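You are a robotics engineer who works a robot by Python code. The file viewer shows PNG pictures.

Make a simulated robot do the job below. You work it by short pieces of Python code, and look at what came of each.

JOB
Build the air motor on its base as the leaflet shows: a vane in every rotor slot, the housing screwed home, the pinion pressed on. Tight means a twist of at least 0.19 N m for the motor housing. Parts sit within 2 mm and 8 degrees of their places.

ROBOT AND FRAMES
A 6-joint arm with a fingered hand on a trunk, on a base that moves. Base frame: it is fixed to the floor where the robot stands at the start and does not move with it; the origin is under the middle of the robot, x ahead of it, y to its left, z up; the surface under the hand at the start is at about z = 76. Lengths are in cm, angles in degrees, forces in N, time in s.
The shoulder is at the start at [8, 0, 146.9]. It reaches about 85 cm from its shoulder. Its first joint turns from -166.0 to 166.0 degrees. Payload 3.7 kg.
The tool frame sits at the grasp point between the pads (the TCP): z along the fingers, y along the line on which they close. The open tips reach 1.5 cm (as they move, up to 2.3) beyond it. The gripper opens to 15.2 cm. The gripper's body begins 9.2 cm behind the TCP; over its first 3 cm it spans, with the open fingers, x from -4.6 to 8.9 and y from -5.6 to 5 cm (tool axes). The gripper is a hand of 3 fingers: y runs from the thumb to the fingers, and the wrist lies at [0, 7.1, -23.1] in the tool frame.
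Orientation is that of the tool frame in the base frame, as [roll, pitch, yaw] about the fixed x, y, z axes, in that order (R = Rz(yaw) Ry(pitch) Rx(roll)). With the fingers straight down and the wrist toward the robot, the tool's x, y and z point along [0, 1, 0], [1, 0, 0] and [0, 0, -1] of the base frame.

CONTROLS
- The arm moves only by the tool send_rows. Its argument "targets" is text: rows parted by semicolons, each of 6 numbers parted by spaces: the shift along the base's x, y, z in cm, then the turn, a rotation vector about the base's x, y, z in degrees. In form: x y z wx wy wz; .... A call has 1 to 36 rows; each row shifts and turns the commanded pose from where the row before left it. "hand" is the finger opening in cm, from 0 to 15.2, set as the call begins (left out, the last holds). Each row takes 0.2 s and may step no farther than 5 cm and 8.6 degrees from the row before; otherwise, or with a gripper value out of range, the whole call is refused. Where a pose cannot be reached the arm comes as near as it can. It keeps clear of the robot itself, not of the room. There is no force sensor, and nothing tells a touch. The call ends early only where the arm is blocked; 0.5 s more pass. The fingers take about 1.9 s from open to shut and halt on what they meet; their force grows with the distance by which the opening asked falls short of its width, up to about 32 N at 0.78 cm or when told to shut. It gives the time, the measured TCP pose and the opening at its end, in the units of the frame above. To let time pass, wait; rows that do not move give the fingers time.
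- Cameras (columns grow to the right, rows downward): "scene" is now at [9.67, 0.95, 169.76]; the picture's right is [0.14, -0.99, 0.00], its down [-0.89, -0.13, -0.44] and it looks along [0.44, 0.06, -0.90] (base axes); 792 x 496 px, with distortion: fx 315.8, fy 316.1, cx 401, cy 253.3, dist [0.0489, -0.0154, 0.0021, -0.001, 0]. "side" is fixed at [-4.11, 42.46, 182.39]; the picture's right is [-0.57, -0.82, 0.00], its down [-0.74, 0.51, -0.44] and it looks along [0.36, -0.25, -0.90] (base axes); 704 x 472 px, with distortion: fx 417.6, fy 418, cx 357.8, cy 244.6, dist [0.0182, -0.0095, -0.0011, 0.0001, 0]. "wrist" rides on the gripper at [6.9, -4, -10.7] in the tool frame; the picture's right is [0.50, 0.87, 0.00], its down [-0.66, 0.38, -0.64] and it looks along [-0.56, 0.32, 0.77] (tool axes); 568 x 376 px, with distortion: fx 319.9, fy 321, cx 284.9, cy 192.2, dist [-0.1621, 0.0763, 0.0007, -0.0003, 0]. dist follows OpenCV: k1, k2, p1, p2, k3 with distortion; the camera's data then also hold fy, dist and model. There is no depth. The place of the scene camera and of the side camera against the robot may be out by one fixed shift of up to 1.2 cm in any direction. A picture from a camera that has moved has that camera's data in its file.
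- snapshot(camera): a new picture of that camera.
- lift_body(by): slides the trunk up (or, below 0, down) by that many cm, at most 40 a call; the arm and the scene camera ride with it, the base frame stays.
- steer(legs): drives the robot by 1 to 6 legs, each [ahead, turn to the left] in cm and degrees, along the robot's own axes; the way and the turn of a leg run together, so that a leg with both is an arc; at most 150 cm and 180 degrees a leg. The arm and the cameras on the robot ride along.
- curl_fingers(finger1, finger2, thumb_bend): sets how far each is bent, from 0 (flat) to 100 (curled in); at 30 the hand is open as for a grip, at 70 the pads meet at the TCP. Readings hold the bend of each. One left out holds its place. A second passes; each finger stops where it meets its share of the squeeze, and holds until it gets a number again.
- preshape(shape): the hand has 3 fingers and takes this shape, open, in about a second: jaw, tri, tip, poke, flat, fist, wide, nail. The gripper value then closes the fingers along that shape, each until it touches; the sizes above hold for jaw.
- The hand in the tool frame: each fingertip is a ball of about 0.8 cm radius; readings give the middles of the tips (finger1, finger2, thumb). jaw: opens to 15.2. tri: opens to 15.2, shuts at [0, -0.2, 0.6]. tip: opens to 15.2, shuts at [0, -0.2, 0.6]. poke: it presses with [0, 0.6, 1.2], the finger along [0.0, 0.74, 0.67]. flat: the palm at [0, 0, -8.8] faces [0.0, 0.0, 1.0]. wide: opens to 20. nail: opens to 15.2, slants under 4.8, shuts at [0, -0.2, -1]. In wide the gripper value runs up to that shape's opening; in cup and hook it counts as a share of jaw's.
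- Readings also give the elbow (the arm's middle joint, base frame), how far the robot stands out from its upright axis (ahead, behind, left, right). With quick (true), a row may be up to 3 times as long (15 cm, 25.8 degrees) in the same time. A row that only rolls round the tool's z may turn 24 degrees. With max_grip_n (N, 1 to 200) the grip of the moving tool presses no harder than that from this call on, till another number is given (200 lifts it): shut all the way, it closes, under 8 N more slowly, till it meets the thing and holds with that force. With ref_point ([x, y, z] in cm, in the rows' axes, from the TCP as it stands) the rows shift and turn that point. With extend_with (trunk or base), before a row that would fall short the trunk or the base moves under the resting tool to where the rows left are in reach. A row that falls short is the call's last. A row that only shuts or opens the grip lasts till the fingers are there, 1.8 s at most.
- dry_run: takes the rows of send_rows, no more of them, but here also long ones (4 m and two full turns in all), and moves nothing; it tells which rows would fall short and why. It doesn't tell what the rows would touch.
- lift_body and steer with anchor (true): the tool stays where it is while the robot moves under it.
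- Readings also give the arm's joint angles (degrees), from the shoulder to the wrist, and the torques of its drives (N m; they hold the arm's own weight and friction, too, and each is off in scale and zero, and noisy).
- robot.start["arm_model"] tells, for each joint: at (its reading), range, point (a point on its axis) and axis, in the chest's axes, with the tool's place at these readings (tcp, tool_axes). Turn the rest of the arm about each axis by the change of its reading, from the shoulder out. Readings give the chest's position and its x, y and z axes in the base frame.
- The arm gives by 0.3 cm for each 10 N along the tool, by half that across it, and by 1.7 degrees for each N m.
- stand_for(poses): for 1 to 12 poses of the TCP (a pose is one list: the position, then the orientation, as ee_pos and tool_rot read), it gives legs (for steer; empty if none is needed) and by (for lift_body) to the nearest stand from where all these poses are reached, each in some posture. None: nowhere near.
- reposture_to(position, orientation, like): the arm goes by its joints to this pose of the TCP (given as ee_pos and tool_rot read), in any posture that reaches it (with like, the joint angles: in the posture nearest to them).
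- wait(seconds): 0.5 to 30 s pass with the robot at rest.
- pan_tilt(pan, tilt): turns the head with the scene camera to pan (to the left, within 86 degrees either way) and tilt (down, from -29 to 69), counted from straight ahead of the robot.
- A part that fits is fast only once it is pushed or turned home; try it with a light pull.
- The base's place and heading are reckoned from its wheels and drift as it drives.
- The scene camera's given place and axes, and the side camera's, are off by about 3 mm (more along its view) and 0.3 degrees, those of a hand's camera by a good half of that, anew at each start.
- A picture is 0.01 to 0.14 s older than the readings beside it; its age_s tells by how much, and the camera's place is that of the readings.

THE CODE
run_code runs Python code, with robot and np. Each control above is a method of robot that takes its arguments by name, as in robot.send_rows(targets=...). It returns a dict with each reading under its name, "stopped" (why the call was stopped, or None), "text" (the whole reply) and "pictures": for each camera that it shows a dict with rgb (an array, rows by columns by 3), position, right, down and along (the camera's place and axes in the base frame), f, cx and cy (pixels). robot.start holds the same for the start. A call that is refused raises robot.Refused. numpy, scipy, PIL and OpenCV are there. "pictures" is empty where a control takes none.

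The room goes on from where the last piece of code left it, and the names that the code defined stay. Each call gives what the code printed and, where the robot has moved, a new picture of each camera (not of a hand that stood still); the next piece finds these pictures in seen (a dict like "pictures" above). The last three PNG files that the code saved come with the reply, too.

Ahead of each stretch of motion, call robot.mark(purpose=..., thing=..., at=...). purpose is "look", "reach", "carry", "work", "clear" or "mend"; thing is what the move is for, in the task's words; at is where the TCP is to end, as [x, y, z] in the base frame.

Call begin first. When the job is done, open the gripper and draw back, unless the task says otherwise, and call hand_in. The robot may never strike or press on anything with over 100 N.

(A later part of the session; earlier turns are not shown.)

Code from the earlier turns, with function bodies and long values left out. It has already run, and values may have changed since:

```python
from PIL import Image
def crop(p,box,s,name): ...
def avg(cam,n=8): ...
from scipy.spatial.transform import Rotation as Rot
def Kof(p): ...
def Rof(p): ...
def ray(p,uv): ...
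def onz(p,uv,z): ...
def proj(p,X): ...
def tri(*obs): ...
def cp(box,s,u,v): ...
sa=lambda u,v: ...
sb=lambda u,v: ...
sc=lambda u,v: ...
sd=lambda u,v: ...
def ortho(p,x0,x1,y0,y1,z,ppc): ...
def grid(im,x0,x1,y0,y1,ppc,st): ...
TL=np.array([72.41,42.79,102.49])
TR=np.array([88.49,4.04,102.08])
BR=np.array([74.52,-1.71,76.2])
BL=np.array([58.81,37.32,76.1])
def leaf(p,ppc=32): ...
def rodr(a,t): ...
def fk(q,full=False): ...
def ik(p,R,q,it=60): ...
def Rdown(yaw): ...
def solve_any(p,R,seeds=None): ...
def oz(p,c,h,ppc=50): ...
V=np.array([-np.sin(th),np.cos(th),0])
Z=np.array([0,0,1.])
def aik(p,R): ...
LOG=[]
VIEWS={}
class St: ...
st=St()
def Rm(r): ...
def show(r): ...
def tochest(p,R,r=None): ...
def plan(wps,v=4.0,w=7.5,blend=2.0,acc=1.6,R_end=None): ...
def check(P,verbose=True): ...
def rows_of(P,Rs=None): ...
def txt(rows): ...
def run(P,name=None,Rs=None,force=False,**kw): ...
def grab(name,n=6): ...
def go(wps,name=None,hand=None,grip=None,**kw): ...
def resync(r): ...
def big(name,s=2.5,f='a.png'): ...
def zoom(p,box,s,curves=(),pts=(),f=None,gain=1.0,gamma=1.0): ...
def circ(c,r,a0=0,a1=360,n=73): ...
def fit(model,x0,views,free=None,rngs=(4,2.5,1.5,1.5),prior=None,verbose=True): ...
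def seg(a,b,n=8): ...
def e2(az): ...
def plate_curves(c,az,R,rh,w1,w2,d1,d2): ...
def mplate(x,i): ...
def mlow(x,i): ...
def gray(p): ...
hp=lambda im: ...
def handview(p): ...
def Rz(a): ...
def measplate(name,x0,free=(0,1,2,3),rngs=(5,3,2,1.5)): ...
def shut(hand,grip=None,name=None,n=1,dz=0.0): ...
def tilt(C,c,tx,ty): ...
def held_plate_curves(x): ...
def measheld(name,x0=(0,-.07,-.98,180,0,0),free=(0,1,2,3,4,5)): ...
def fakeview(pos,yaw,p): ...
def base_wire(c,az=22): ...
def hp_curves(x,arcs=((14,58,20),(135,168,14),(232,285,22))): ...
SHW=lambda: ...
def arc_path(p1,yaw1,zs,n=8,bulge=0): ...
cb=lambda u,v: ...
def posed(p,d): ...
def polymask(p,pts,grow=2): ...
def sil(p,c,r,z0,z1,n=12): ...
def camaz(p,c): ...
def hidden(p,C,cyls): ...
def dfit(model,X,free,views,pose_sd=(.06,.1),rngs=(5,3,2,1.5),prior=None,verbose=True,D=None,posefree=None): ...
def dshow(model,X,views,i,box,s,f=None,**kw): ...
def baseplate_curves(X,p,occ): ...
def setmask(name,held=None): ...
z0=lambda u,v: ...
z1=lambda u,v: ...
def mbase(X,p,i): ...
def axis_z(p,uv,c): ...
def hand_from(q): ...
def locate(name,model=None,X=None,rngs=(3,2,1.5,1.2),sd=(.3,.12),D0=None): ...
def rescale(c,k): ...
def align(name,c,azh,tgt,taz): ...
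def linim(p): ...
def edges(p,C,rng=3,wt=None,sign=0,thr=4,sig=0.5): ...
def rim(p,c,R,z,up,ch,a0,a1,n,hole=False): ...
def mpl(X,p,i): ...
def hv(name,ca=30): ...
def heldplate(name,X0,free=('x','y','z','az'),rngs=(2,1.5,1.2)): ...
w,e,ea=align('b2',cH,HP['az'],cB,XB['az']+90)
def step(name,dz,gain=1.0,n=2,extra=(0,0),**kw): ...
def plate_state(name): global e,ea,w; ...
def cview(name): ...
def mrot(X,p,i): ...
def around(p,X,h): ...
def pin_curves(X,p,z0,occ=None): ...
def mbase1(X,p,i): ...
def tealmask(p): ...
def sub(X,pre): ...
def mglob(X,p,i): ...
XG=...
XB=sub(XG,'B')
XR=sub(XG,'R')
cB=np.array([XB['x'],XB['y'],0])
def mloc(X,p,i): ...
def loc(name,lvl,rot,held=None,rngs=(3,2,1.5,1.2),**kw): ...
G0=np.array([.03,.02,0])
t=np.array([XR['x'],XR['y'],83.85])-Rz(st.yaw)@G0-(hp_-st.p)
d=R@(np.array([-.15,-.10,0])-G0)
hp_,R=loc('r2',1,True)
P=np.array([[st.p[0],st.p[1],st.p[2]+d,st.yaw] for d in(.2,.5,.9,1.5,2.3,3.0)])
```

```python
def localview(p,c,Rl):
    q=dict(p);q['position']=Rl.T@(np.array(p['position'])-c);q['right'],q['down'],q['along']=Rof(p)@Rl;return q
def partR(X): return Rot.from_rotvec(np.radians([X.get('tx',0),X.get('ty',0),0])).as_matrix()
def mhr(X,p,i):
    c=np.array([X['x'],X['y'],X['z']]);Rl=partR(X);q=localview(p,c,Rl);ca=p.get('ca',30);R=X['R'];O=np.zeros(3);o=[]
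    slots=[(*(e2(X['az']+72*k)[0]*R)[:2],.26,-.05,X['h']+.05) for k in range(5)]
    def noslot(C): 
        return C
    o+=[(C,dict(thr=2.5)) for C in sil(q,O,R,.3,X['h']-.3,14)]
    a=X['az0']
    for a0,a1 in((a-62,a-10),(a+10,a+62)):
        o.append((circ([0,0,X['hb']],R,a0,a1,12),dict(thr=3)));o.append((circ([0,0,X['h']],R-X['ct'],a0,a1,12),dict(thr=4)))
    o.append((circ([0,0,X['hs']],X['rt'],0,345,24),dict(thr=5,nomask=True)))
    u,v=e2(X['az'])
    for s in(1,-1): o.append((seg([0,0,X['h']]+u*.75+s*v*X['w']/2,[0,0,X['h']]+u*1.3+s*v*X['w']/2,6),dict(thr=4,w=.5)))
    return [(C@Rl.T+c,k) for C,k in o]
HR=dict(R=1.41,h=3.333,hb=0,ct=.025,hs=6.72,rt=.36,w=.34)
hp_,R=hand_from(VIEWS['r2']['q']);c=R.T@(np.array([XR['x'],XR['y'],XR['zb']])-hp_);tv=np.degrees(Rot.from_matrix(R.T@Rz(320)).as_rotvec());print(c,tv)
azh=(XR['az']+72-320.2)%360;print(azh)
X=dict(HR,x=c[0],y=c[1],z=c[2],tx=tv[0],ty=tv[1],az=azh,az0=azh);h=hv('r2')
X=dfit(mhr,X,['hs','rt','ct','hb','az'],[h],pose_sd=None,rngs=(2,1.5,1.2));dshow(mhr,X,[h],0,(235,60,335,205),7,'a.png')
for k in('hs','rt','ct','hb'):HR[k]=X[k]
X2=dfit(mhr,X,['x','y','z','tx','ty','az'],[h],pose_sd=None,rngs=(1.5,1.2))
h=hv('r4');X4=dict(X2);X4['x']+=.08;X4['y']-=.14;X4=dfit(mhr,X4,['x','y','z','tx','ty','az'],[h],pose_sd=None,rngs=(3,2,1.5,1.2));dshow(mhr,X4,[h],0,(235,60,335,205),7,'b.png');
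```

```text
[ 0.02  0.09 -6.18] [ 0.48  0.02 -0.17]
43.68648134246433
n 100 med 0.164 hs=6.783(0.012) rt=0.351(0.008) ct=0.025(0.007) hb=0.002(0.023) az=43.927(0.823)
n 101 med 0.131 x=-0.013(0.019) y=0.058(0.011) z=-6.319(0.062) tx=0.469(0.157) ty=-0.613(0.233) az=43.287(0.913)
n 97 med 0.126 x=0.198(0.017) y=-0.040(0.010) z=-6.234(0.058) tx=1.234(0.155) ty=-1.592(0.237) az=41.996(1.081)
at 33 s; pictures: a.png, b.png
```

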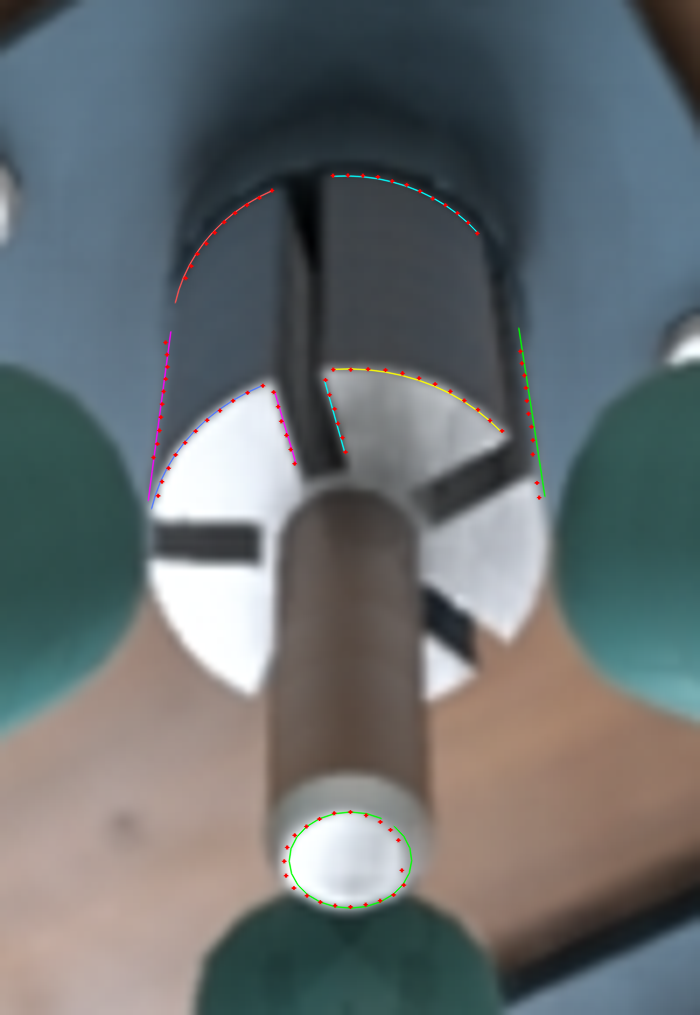

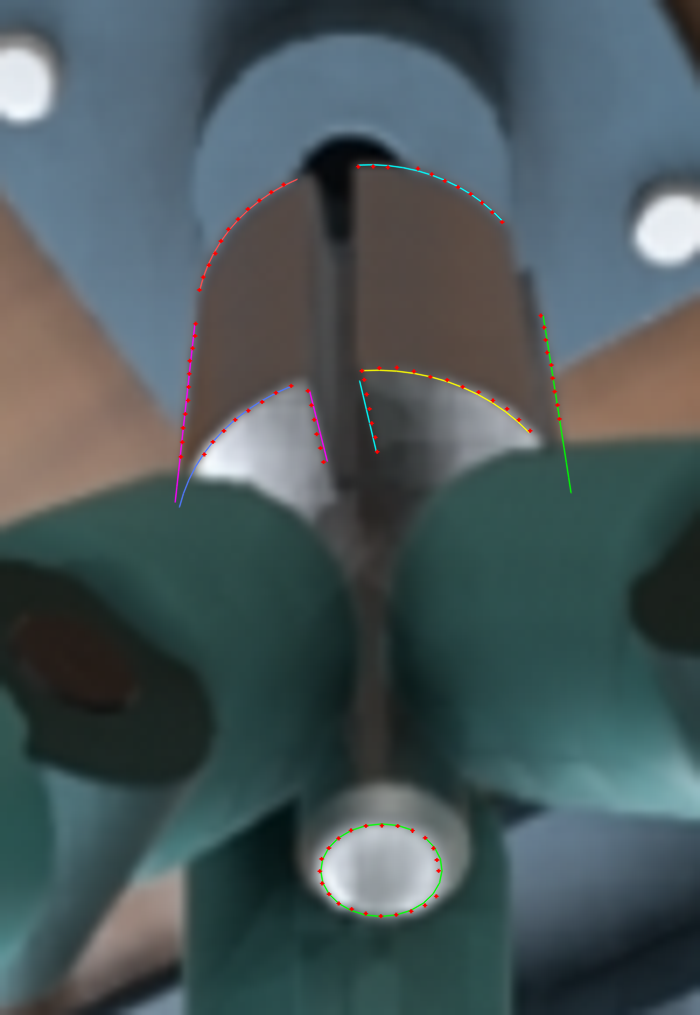

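```python
hp_,R=loc('r3',1,False,held=np.vstack([circ([.1,0,-6.2],1.5),circ([.1,0,-2.8],1.5)]));c3=R.T@(np.array([XR['x'],XR['y'],XR['zb']])-hp_);print(c3)
def heldrotor(name,X0,z):
    h=hv(name);X=dfit(mhr,dict(X0,z=z),['x','y','tx','ty','az'],[h],pose_sd=None,rngs=(2,1.5,1.2));return X,h
X3,_=heldrotor('r3',X4,c3[2]);X4,_=heldrotor('r4',X4,c3[2])
rotpts=np.vstack([circ([.2,0,-6.25],1.5),circ([.1,0,-2.8],1.5),circ([0,0,.6],.6)])
P=plan([(st.p[0],st.p[1],93.3,320),(38.85,30.45,93.3,320),(38.85,30.45,91.5,320)],v=3,acc=.9,blend=2.2);print(P)
```

```text
n 143 med 0.114 
 D [[0.036, 0.028, -0.102, -0.073, 0.119, 0.025]]
 hand [36.331, 43.3, 83.859] [ -0.42   0.01 -39.79] minus cmd [-0.126, -0.031, -0.182] dyaw 0.21
[ 0.04  0.09 -6.11]
n 91 med 0.156 x=0.073(0.009) y=0.038(0.008) tx=1.441(0.113) ty=0.394(0.121) az=42.149(0.851)
n 97 med 0.168 x=0.229(0.009) y=-0.025(0.008) tx=0.988(0.106) ty=-1.169(0.119) az=42.129(1.038)
[[ 36.46  43.33  87.65 320.  ]
 [ 36.46  43.33  89.12 320.  ]
 [ 36.46  43.31  91.45 320.  ]
 [ 36.8   41.5   93.28 320.  ]
 [ 37.32  38.66  93.3  320.  ]
 [ 37.85  35.83  93.3  320.  ]
 [ 38.38  33.    93.3  320.  ]
 [ 38.77  30.9   93.03 320.  ]
 [ 38.85  30.45  91.93 320.  ]
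 [ 38.85  30.45  91.5  320.  ]]
at 33 s; pictures: none, as the robot has not moved
```

```python
st.tilt=np.zeros(3)
def run(P,name=None,tilt=None,force=False,**kw):
    if check(P)<0.5 and not force: raise Exception('margin')
    t0=st.tilt.copy();t1=t0 if tilt is None else np.array(tilt,float);n=len(P)
    Rs=[Rot.from_rotvec(np.radians(t0+(t1-t0)*min(1,(i+1)/max(1,n*.7)))).as_matrix()@Rdown(a[3]) for i,a in enumerate(P)]
    for i in range(0,n,36):
        rows,p,R=rows_of(P[i:i+36],Rs[i:i+36])
        r=robot.send_rows(targets=txt(rows),**kw); st.p,st.R,st.yaw,st.r=p,R,P[i:i+36][-1][3],r
        if r['stopped']: print(r['text']); break
    st.tilt=t1;show(r);LOG.append((name,st.p.copy(),st.yaw,{k:v for k,v in r.items() if k!='pictures'}))
    if name: grab(name)
    return r
def go(wps,name=None,hand=None,grip=None,tilt=None,**kw):
    k={}
    if hand is not None:k['hand']=hand
    if grip is not None:k['max_grip_n']=grip
    return run(plan(wps,**kw),name,tilt=tilt,**k)
def upright(Rw):
    a=Rw@Z;return np.degrees(np.cross(a,Z))
tl=upright(Rz(320)@partR(X4));print(tl)
stub=np.array([X4['x'],X4['y'],X4['z']])+partR(X4)@[0,0,-.6]
off=Rot.from_rotvec(np.radians(tl)).as_matrix()@Rz(320)@stub;hole=cB+[XB['px'],XB['py'],0]
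t=hole-off+[.12,.05,0]
r=go([(st.p[0],st.p[1],93.3,320),(t[0],t[1],93.3,320),(t[0],t[1],92.1,320)],'r5',v=3,acc=.9,blend=2.2,tilt=tl)
def rotor_state(name):
    global w,e,ea,X4,tl
    X4,h=heldrotor(name,X4,X4['z']);hp_,R=loc(name,1,False,held=rotpts);stub=np.array([X4['x'],X4['y'],X4['z']])+partR(X4)@[0,0,-.6]
    w=hp_+R@stub;e=(hole-w)[:2];ea=0;tl=upright(R@partR(X4));a=R@partR(X4)@e2(X4['az'])[0]
    print(' stub',w.round(3).tolist(),'body bottom z %.3f'%(w[2]+.6),'err',e.round(3).tolist(),'tilt fix',tl,'slot az %.1f'%np.degrees(np.arctan2(a[1],a[0])))
rotor_state('r5');dshow(mglob,XG,[VIEWS['r5']],0,(200,0,370,200),6,'a.png');
```

```text
[-0.01  1.53  0.  ]
rows 10 min margin 29.7 at 7 end q [ -97.78   -1.36    0.    104.18  -24.08  -70.59 -141.77]
t 35.5 stop None ee [39.02, 30.61, 92.04] [178.6, 1.0, -39.9] w 0.41 | cmd [39.05 30.54 92.1 ] 320.0
  q [-96.5, -0.8, 0.0, 103.9, -21.7, -70.9, -143.1] tq [0.1, 6.15, -0.52, 3.29, -0.34, 0.75, -0.06] tips [[1.03, 0.59, 0.45], [-0.85, 0.45, 0.59], [-0.03, -0.74, 0.59]] bend [68.0, 69.0, 70.0] chest [25.02, -2.25, 146.97] [24.69, -2.34, -10.8]
n 94 med 0.241 x=0.251(0.009) y=-0.001(0.011) tx=1.111(0.133) ty=-1.405(0.119) az=41.383(0.907)
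n 281 med 0.091 
 D [[0.112, 0.037, 0.043, -0.014, -0.012, 0.009]]
 hand [38.878, 30.621, 92.038] [ -1.44   1.07 -39.88] minus cmd [-0.17, 0.086, -0.062] dyaw 0.12
 stub [38.884, 30.409, 85.326] body bottom z 85.926 err [0.04, -0.092] tilt fix [ 0.47  0.04 -0.  ] slot az 1.5
at 36 s; pictures: scene, wrist, side, a.png
```

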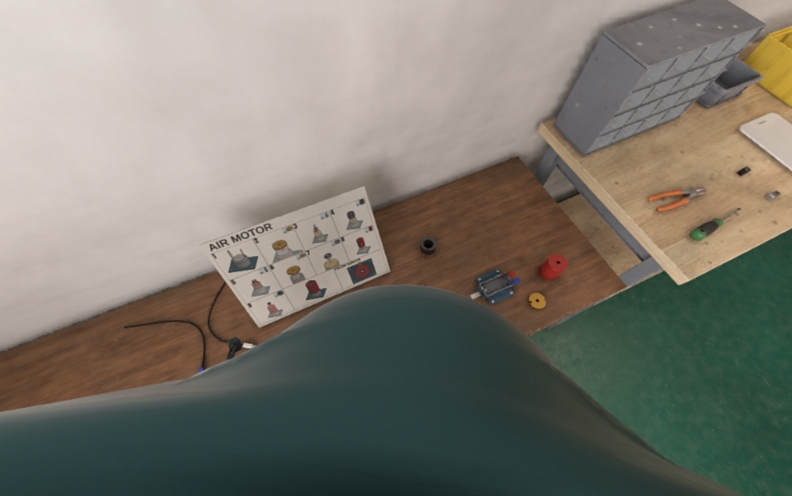

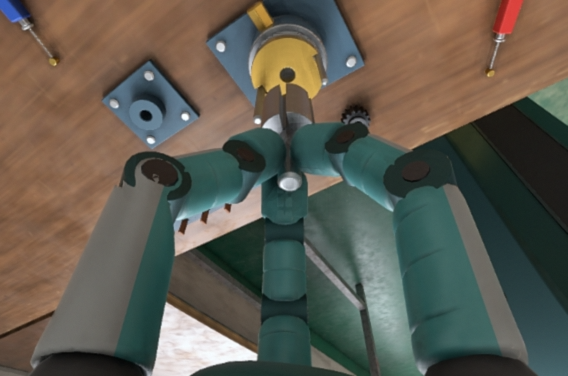

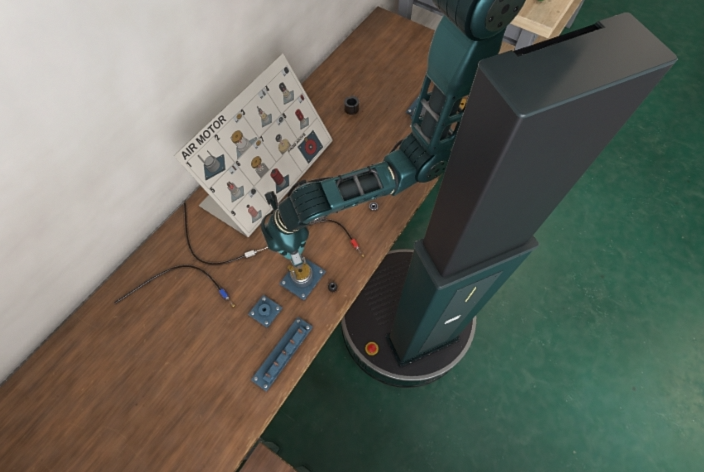

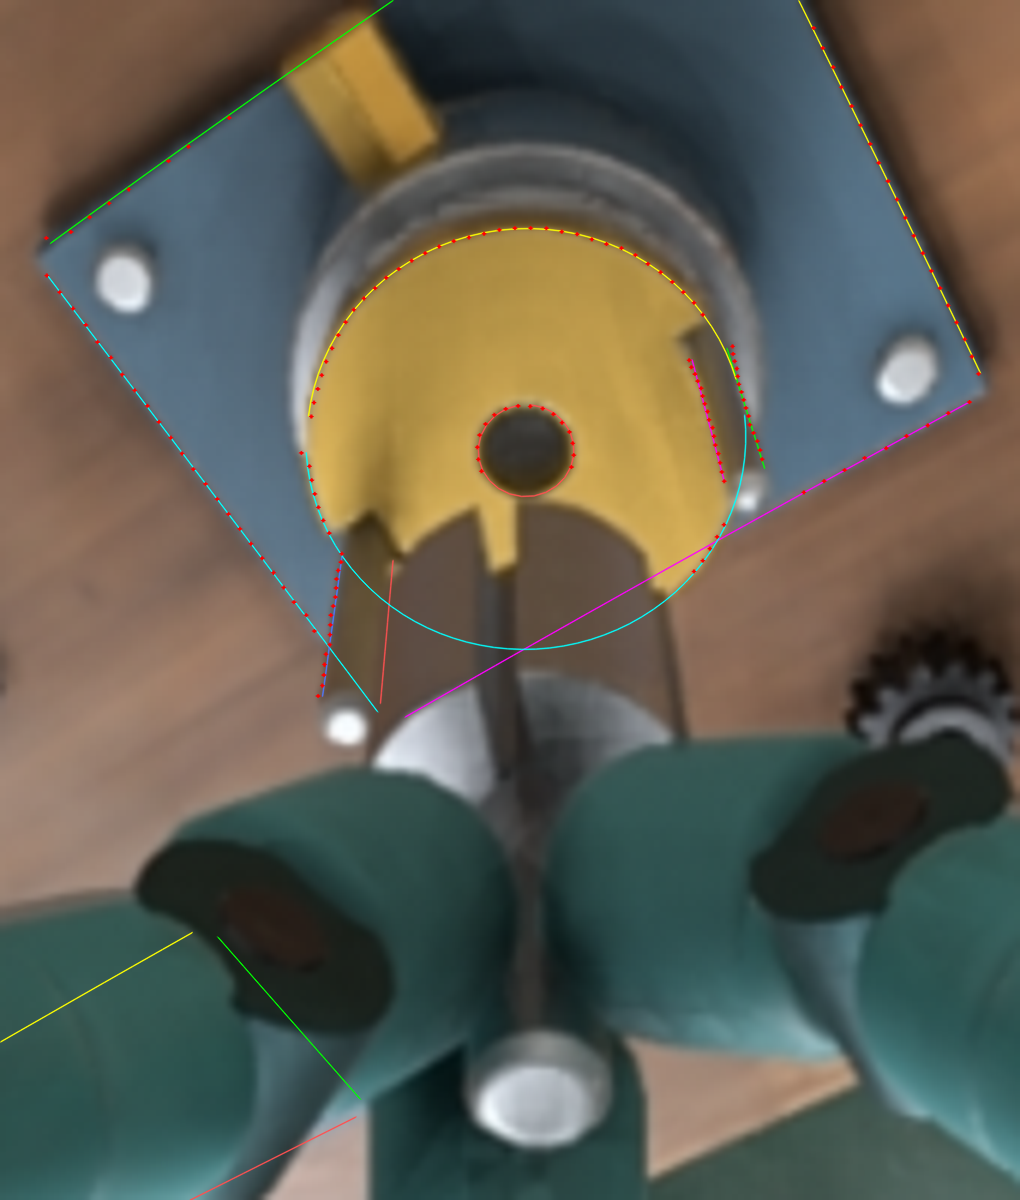

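```python
r=go([(st.p[0]+e[0]-.05,st.p[1]+e[1]+.02,st.p[2]-3.65,st.yaw)],'r6',v=1.2,acc=.5)
rotor_state('r6');h=hv('r6');Xf=dfit(mhr,X4,['x','y','z','tx','ty','az'],[h],pose_sd=None,rngs=(1.5,1.2));dshow(mhr,Xf,[h],0,(235,50,335,205),7,'a.png');
```

```text
rows 6 min margin 30.5 at 0 end q [ -97.79   -1.65    0.     96.58  -25.49  -63.42 -138.16]
t 37.2 stop None ee [39.08, 30.5, 88.4] [178.6, 1.0, -40.0] w 0.42 | cmd [39.04 30.46 88.45] 320.0
  q [-96.5, -1.1, 0.0, 96.3, -23.0, -63.6, -139.8] tq [-0.18, 5.65, -0.53, 3.52, -0.4, 0.71, -0.04] tips [[1.03, 0.59, 0.45], [-0.85, 0.45, 0.59], [-0.03, -0.74, 0.59]] bend [68.0, 69.0, 70.0] chest [25.02, -2.29, 146.97] [24.69, -2.34, -10.8]
n 92 med 0.192 x=0.241(0.010) y=-0.024(0.009) tx=0.888(0.123) ty=-1.285(0.124) az=41.264(0.938)
n 240 med 0.101 
 D [[-0.036, 0.001, 0.012, -0.026, 0.039, 0.016]]
 hand [38.891, 30.496, 88.395] [ -1.48   1.11 -39.91] minus cmd [-0.147, 0.033, -0.055] dyaw 0.09
 stub [38.866, 30.272, 81.684] body bottom z 82.284 err [0.058, 0.046] tilt fix [ 0.57 -0.24  0.  ] slot az 1.4
n 90 med 0.150 x=0.208(0.018) y=-0.046(0.013) z=-6.245(0.066) tx=1.146(0.173) ty=-1.711(0.265) az=41.418(0.970)
at 37 s; pictures: scene, wrist, side, a.png
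```

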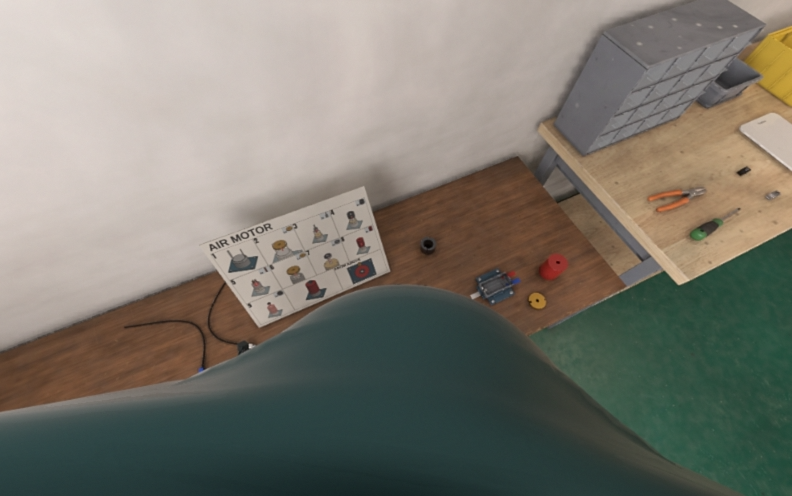

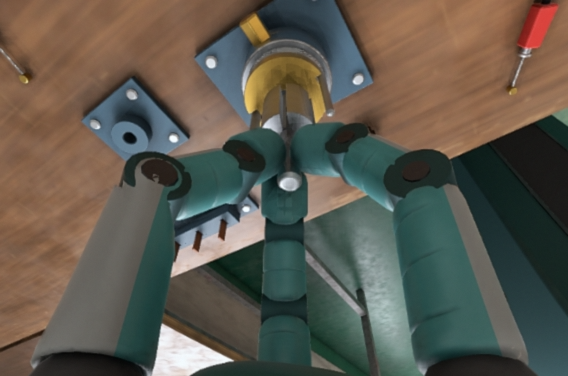

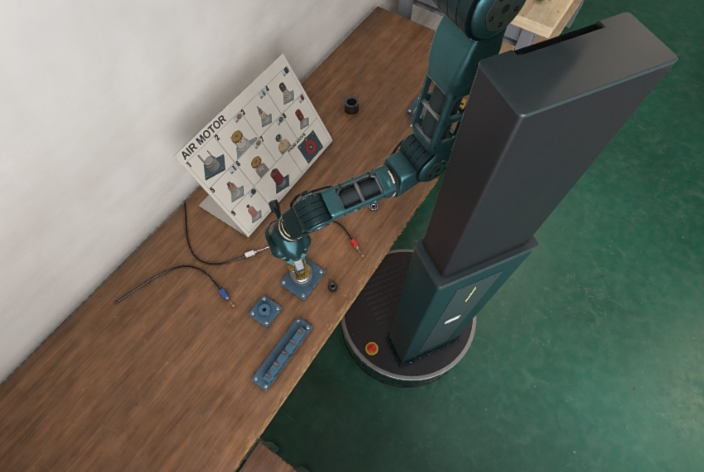

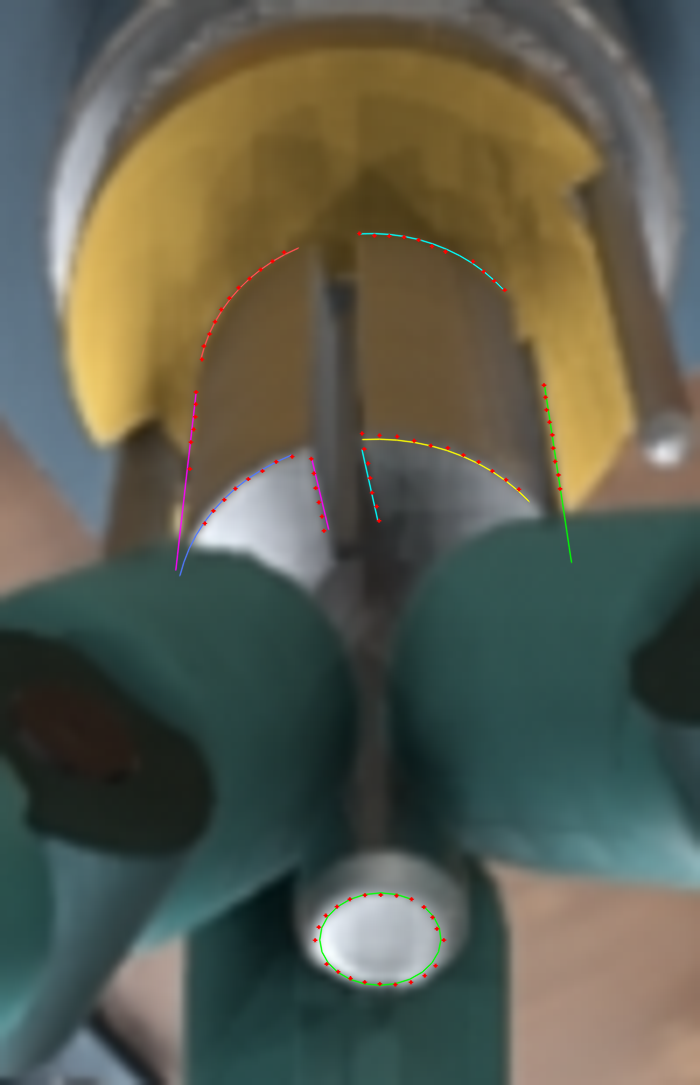

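```python
step('r7',-.8,n=5);rotor_state('r7');zoom(VIEWS['r7'],(235,50,335,205),7,f='a.png');
```

```text
rows 5 min margin 34.0 at 0 end q [ -97.68   -1.44    0.     94.59  -25.83  -61.79 -137.42]
t 38.7 stop None ee [39.0, 30.55, 87.55] [178.6, 1.0, -40.0] w 0.42 | cmd [39.1  30.51 87.65] 320.0
  q [-96.5, -1.0, 0.0, 94.4, -23.3, -62.0, -139.1] tq [-0.2, 5.75, -0.44, 3.46, -0.37, 0.72, -0.03] tips [[1.03, 0.59, 0.45], [-0.85, 0.45, 0.59], [-0.03, -0.74, 0.59]] bend [68.0, 69.0, 70.0] chest [25.02, -2.29, 146.97] [24.69, -2.34, -10.8]
n 84 med 0.181 x=0.240(0.014) y=-0.021(0.011) tx=0.908(0.137) ty=-1.295(0.162) az=41.269(0.949)
n 233 med 0.082 
 D [[-0.076, -0.031, 0.037, -0.074, 0.039, 0.067]]
 hand [38.904, 30.541, 87.6] [ -1.4    1.08 -39.9 ] minus cmd [-0.192, 0.032, -0.05] dyaw 0.10
 stub [38.889, 30.324, 80.889] body bottom z 81.489 err [0.035, -0.006] tilt fix [ 0.52 -0.15  0.  ] slot az 1.4
at 39 s; pictures: scene, wrist, side, a.png
```

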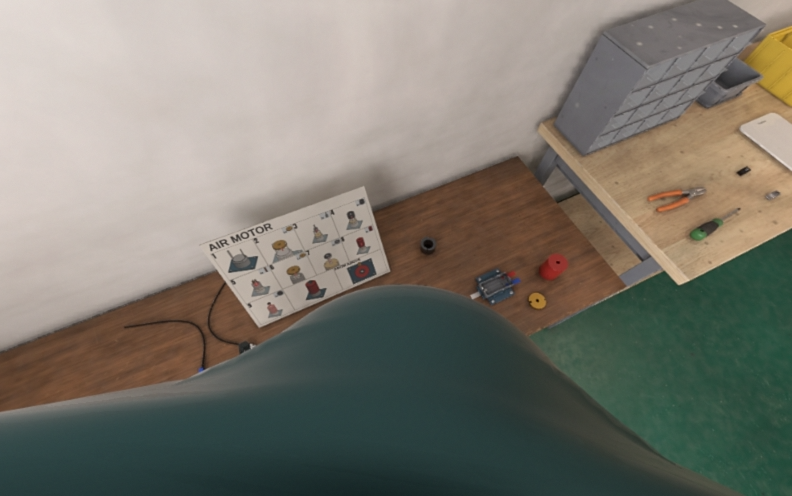

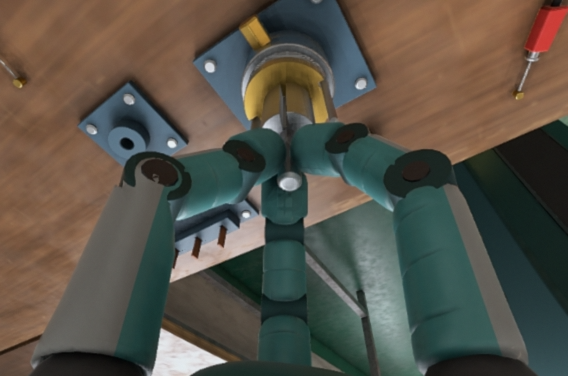

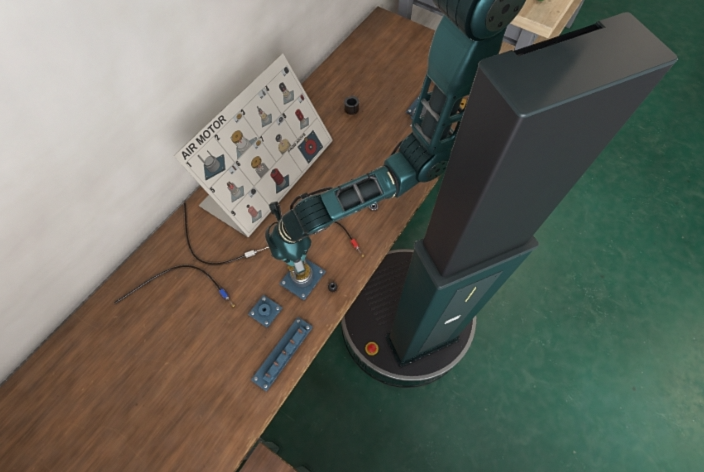

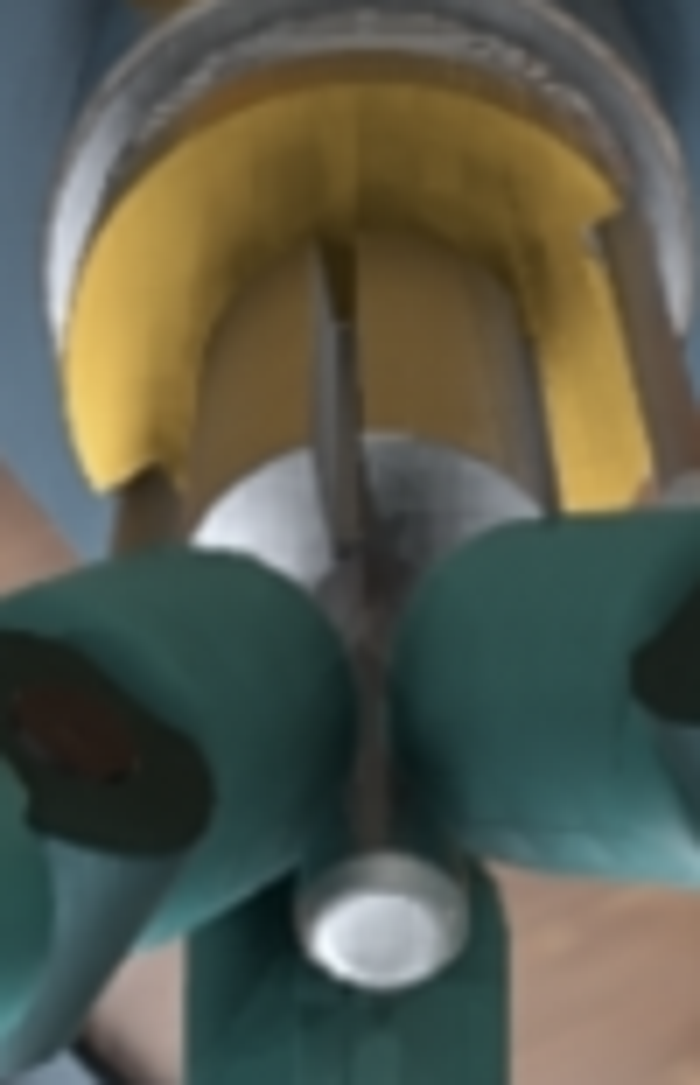

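```python
ea=2.5;step('r8',-.3,n=2);rotor_state('r8')
```

```text
rows 2 min margin 31.5 at 0 end q [ -97.11   -1.7     0.     94.23  -24.27  -59.92 -140.3 ]
t 39.6 stop None ee [39.07, 30.51, 87.41] [178.9, 1.3, -37.3] w 0.46 | cmd [39.13 30.5  87.35] 322.5
  q [-95.8, -1.4, 0.0, 94.4, -21.6, -60.1, -142.1] tq [-0.28, 4.52, -0.46, 2.76, -0.49, 0.47, -0.09] tips [[1.03, 0.59, 0.45], [-0.85, 0.45, 0.59], [-0.03, -0.74, 0.59]] bend [69.0, 69.0, 69.0] chest [24.85, -2.38, 146.99] [24.68, -2.33, -10.8]
n 88 med 0.187 x=0.266(0.013) y=-0.028(0.008) tx=1.296(0.121) ty=-1.925(0.159) az=40.782(1.047)
n 234 med 0.097 
 D [[0.028, 0.13, 0.052, 0.017, -0.046, -0.004]]
 hand [38.929, 30.548, 87.456] [ -1.22   1.35 -37.38] minus cmd [-0.202, 0.045, 0.106] dyaw 0.12
 stub [38.935, 30.346, 80.743] body bottom z 81.343 err [-0.011, -0.028] tilt fix [ 0.28  0.5  -0.  ] slot az 3.4
at 40 s; pictures: scene, wrist, side
```

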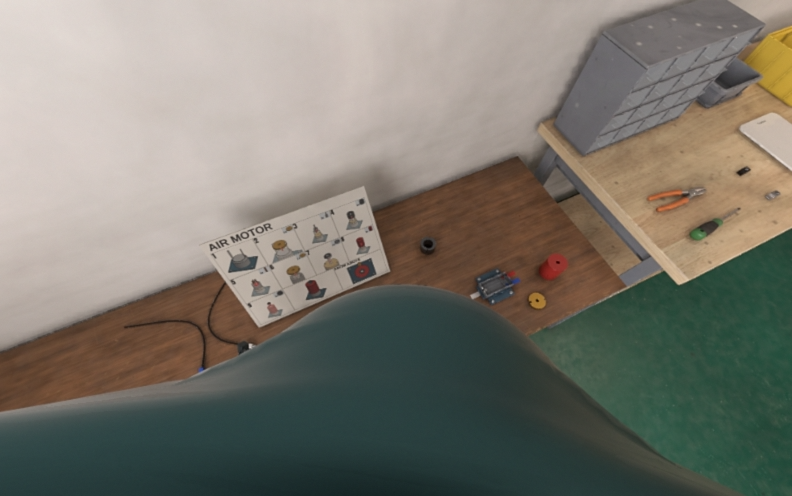

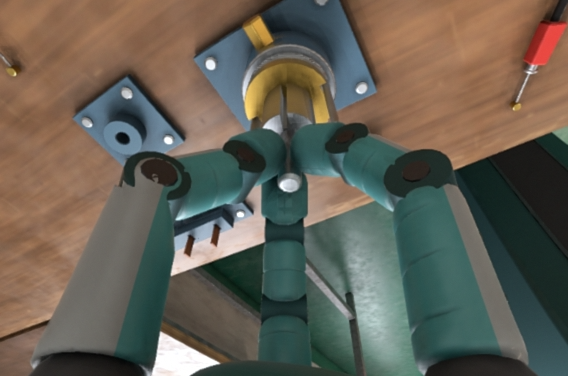

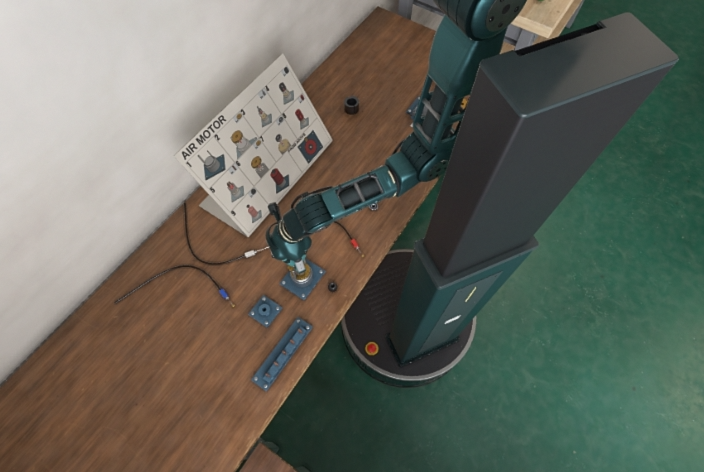

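```python
robot.mark(purpose='clear',thing='rotor',at=[39.1,30.5,91.5])
P=np.vstack([[[st.p[0],st.p[1],st.p[2]+.12,st.yaw]]*2,plan([(st.p[0],st.p[1],91.5,st.yaw)],v=2.2,acc=.9)])
r=run(P,'r9',hand=7.0,max_grip_n=15,tilt=[0,0,0]);big('r9')
```

```text
rows 7 min margin 27.5 at 6 end q [ -96.81   -1.63    0.    103.09  -22.35  -68.04 -144.53]
t 41.3 stop None ee [39.03, 30.49, 91.48] [180.0, 0.2, -37.3] w 6.96 | cmd [39.13 30.5  91.5 ] 322.5
  q [-97.1, -1.6, 0.0, 103.1, -22.4, -68.2, -144.4] tq [0.19, 5.54, -0.48, 3.08, -0.26, 0.54, -0.06] tips [[3.74, 2.19, 0.63], [-3.73, 2.06, 0.61], [0.03, -4.29, 0.62]] bend [52.0, 52.0, 52.0] chest [25.11, -2.28, 146.99] [24.69, -2.34, -10.8]
at 41 s; pictures: scene, wrist, side, a.png
```

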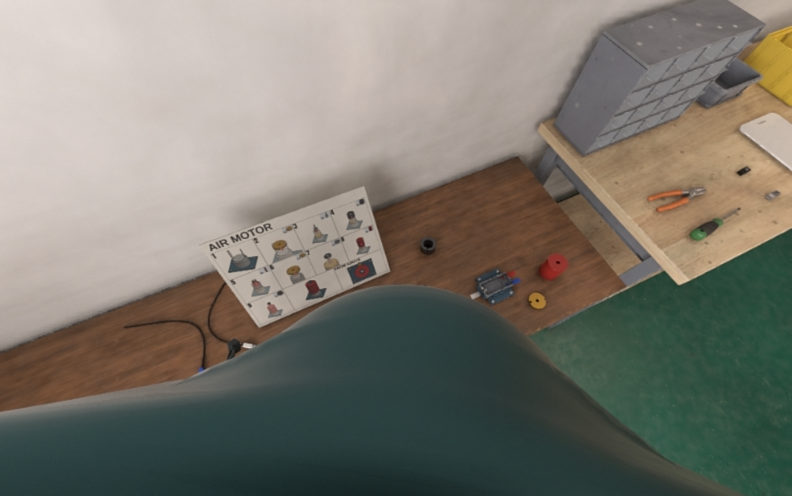

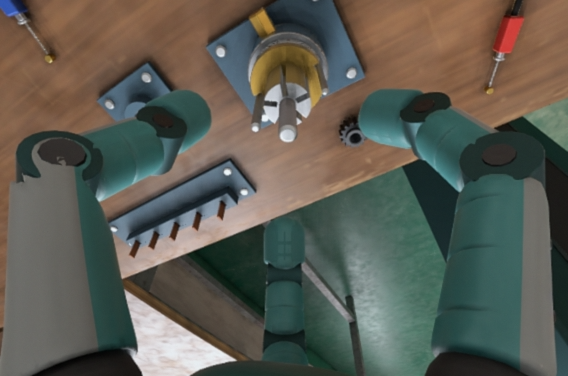

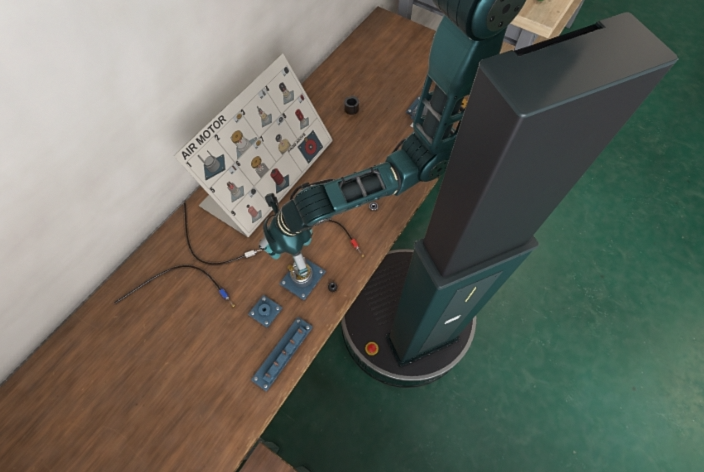

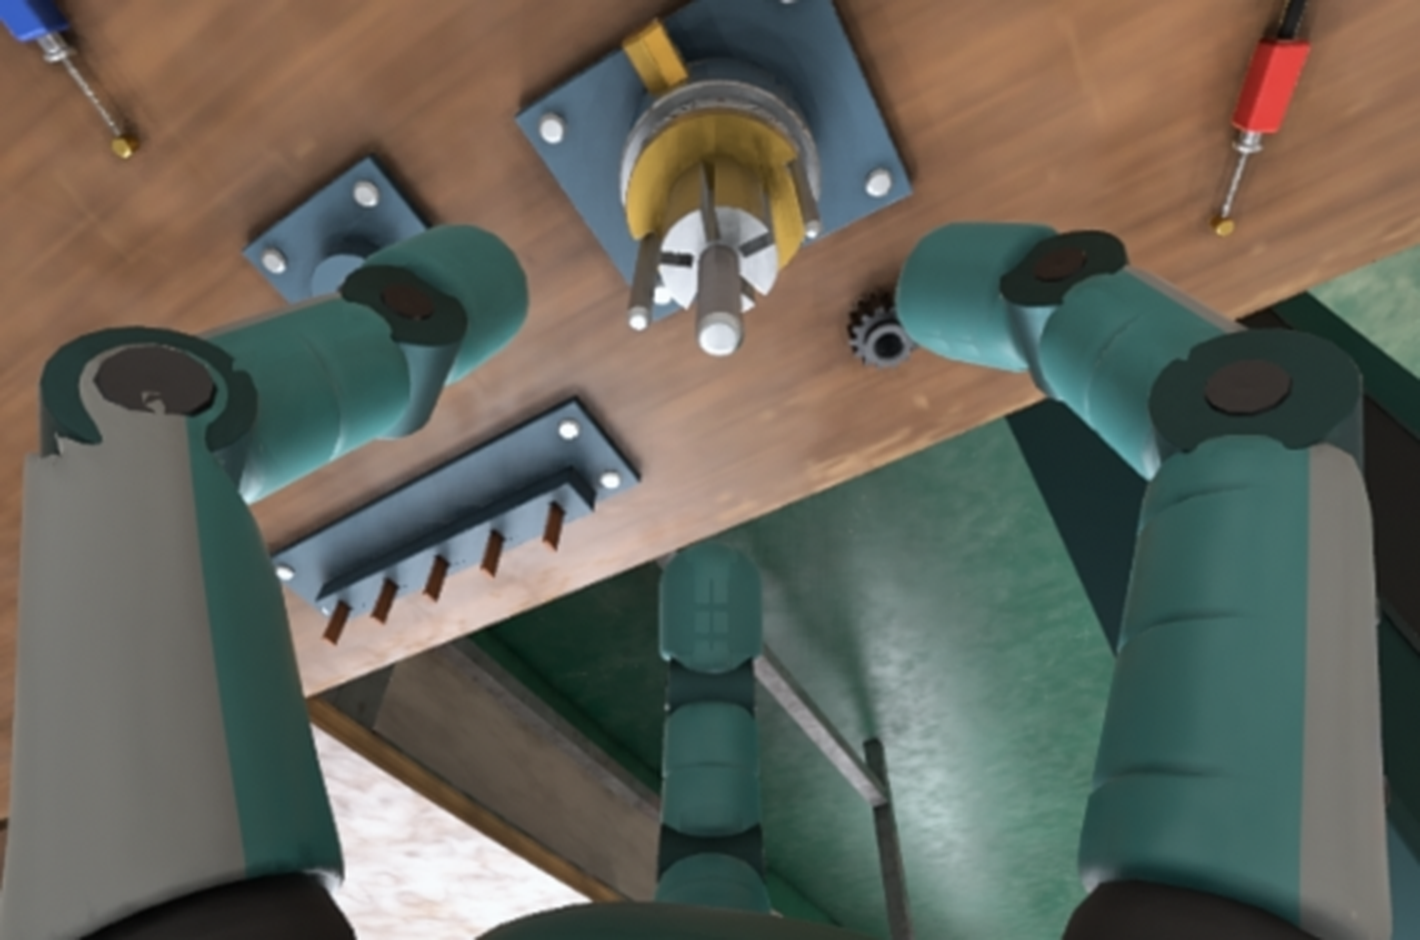

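```python
def mbase2(X,p,i):
    u,v=e2(X['az']);c=np.array([X['x'],X['y'],0]);ca=np.round(camaz(p,c)/5)*5;z1=X['z1']
    ro=[(c[0],c[1],1.55,z1+.02,84.75),(c[0],c[1],.62,z1,88.1)];o=[]
    for C,k in mbase1(X,p,i)[:-1]: o.append((C,dict(k,occ=(k.get('occ') or [])+ro)))
    Y=dict(x=X['x']+X['rx'],y=X['y']+X['ry'],zt=X['rz'],zb=X['rz']-3.333,R=1.416,rs=.494,zs=X['rz']+3.37,rt=.42,az=X['raz'],ri=.62,w=.345)
    pins=[(*(c+v*X['d1'])[:2],.42,z1,85.6),(*(c-v*X['d2'])[:2],.32,z1,85.6)]
    o+=[(C,dict(k,occ=(k.get('occ') or [])+pins)) for C,k in mrot(Y,p,i)]
    return o
LV={0:mbase,1:mbase1,2:mbase2}
def mglob(X,p,i):
    B_=sub(X,'B');o=LV[p['lvl']](B_,p,i)
    S_=dict(sub(X,'S'),az=X['Baz'],zp=X['Bzp']);occ=[(S_['x'],S_['y'],1.7,76,81.2 if p['rot'] else 77.8),(S_['x'],S_['y'],.6,76,84.5 if p['rot'] else 77),(B_['x'],B_['y'],2.9,76,81.4 if p['lvl']<2 else 85.5)]
    for s in(1,-1): occ.append((*(np.array([B_['x'],B_['y'],0])+s*2.25*V)[:2],.4,80,85.5))
    o+=baseplate_curves(S_,p,occ)
    K_=dict(sub(X,'K'),az=X['Baz'],zp=X['Bzp']);u,v=e2(X['Baz']);o+=baseplate_curves(K_,p,occ+[(*(np.array([K_['x'],K_['y'],0])-u*.4+v*t)[:2],1.25,76,77.9) for t in np.arange(-7,7.1,1)])
    if p['rot']: o+=mrot(sub(X,'R'),p,i)
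    return o
XG.update(Brx=0,Bry=.03,Brz=84.62,Braz=3.5)
p=setmask('r9');p['lvl']=2;p['rot']=False
XG=dfit(mglob,XG,['Brx','Bry','Brz','Braz'],[p],pose_sd=(.3,.12),rngs=(3,2,1.5,1.2));loc('r9',2,False)
sh_=np.array([-.55,-.45,.05]);LF=np.array([TL,TR,BR,BL])+sh_
def leafpt(a,b): return LF[0]*(1-a)*(1-b)+LF[1]*a*(1-b)+LF[2]*a*b+LF[3]*(1-a)*b
lw=[np.array([leafpt(a,b) for b in np.linspace(.1,.97,12)]) for a in(.02,.26,.5,.74,.98)]+[np.array([leafpt(a,b) for a in np.linspace(.02,.98,12)]) for b in(.1,.39,.68,.97)]
cands=[((54,20,95),255),((58,12,96),235),((56,18,97),225),((62,4,97),215)]
ims=[zoom(fakeview(pos,yw,VIEWS['r9']),(0,0,568,376),1.2,lw) for pos,yw in cands]
for pos,yw in cands: print(aik(*tochest(np.array(pos),Rdown(yw))))
Image.fromarray(np.vstack([np.hstack(ims[:2]),np.hstack(ims[2:4])])).save('a.png')
```

```text
n 378 med 0.120 Brx=-0.005(0.027) Bry=0.071(0.007) Brz=84.794(0.058) Braz=3.345(0.326)
 D [[0.059, 0.07, -0.022, -0.067, -0.018, -0.035]]
n 376 med 0.120 
 D [[0.059, 0.07, -0.023, -0.067, -0.016, -0.036]]
 hand [38.9, 30.481, 91.42] [ -0.08  -0.02 -37.37] minus cmd [-0.231, -0.022, -0.08] dyaw 0.13
code11:11: RuntimeWarning: invalid value encountered in cast
  cv2.polylines(im,[np.round(T(proj(p,c))*16).astype(np.int32)],False,cols[i%6],1,cv2.LINE_AA,4)
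(array([ -72.02,   -0.13,    0.  ,  109.1 ,  -38.83,  -95.86, -112.72]), np.float64(19.135409005360486))
(array([ -56.92,   -2.49,    0.  ,  113.93,  -40.23, -100.7 , -110.73]), np.float64(14.302643491351418))
(array([ -67.08,    5.52,    0.  ,  106.79,  -43.62, -113.89,  -96.79]), np.float64(1.105704902374356))
(array([ -39.58,   -0.77,    0.  ,  114.28,  -41.14, -103.87, -110.21]), np.float64(11.129493885329921))
at 41 s; pictures: a.png
```

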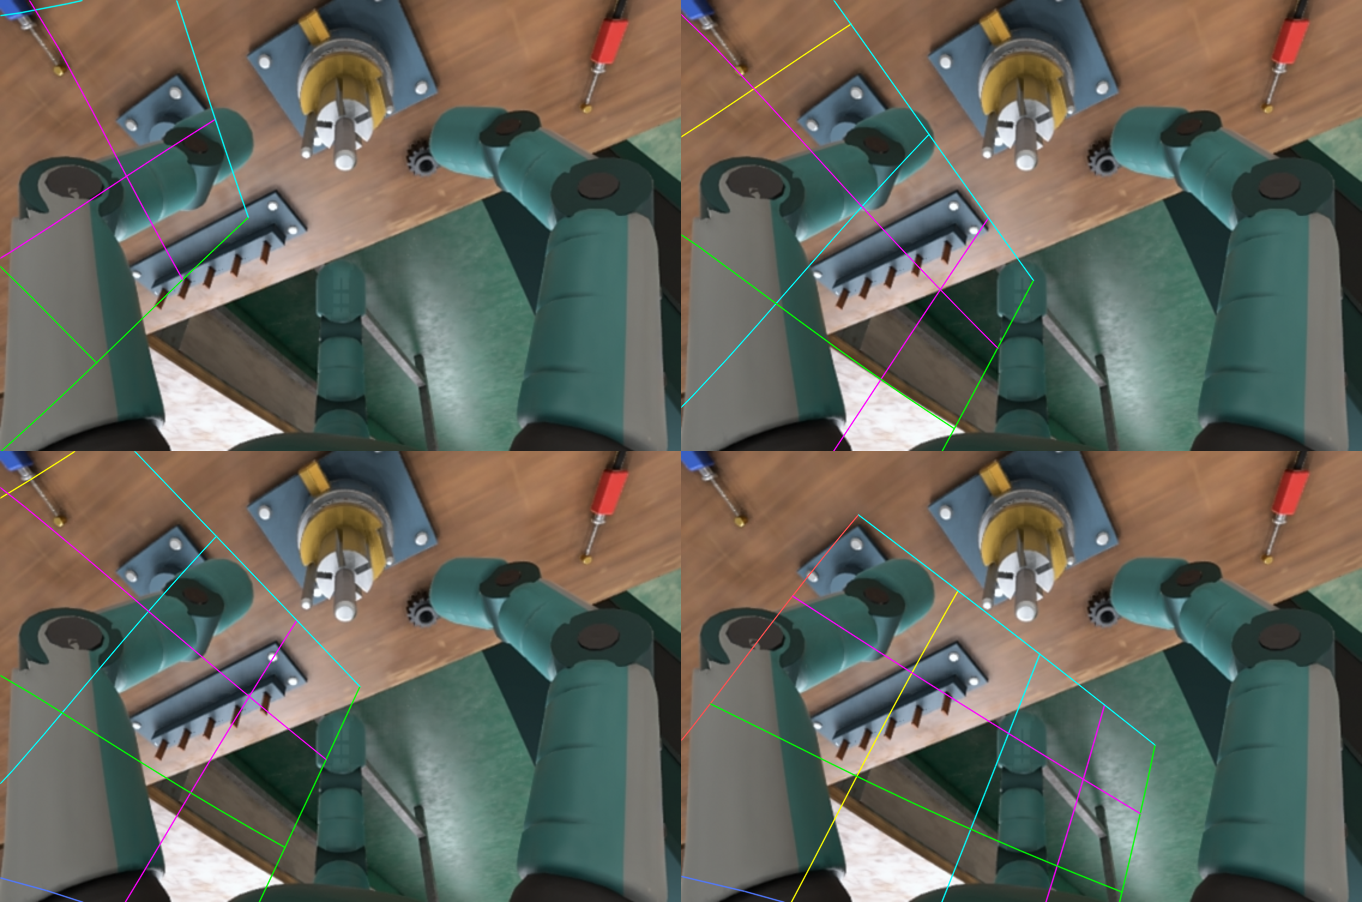

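```python
robot.mark(purpose='reach',thing='cylinder',at=[81.6,-14.75,79.1])
r=go([(52,21,94.5,272),(62,4,97,215)],'l0',v=4.5,w=8.2,blend=8);big('l0')
r=go([(72,-10,98,185),(81.6,-14.75,98.5,170)],'c0',v=4.5,w=8.2,blend=6);big('c0',f='b.png')
```

```text
rows 16 min margin 11.1 at 15 end q [ -39.58   -0.77    0.    114.28  -41.14 -103.87 -110.21]
t 44.8 stop None ee [61.93, 4.0, 97.05] [179.6, 0.1, -145.1] w 6.97 | cmd [62.  4. 97.] 215.0
  q [-39.3, -0.6, 0.0, 114.3, -40.7, -103.9, -110.3] tq [-0.52, 4.3, -0.43, 2.92, -0.55, 0.42, -0.01] tips [[3.74, 2.19, 0.63], [-3.73, 2.06, 0.61], [0.03, -4.29, 0.62]] bend [52.0, 52.0, 52.0] chest [25.13, -2.27, 146.99] [24.69, -2.33, -10.8]
rows 9 min margin 11.2 at 0 end q [ -6.44  37.62   0.    58.82 -40.31 -98.42 -90.02]
t 47.0 stop None ee [81.54, -14.74, 98.53] [179.7, 0.0, 170.2] w 6.97 | cmd [ 81.6  -14.75  98.5 ] 170.0
  q [-6.4, 37.8, 0.0, 58.8, -40.0, -98.4, -90.3] tq [-0.11, 12.08, -0.57, 2.96, -0.62, 0.1, -0.03] tips [[3.74, 2.19, 0.63], [-3.73, 2.06, 0.61], [0.03, -4.29, 0.62]] bend [52.0, 52.0, 52.0] chest [25.1, -2.28, 146.99] [24.68, -2.33, -10.8]
at 47 s; pictures: scene, wrist, side, a.png, b.png
```

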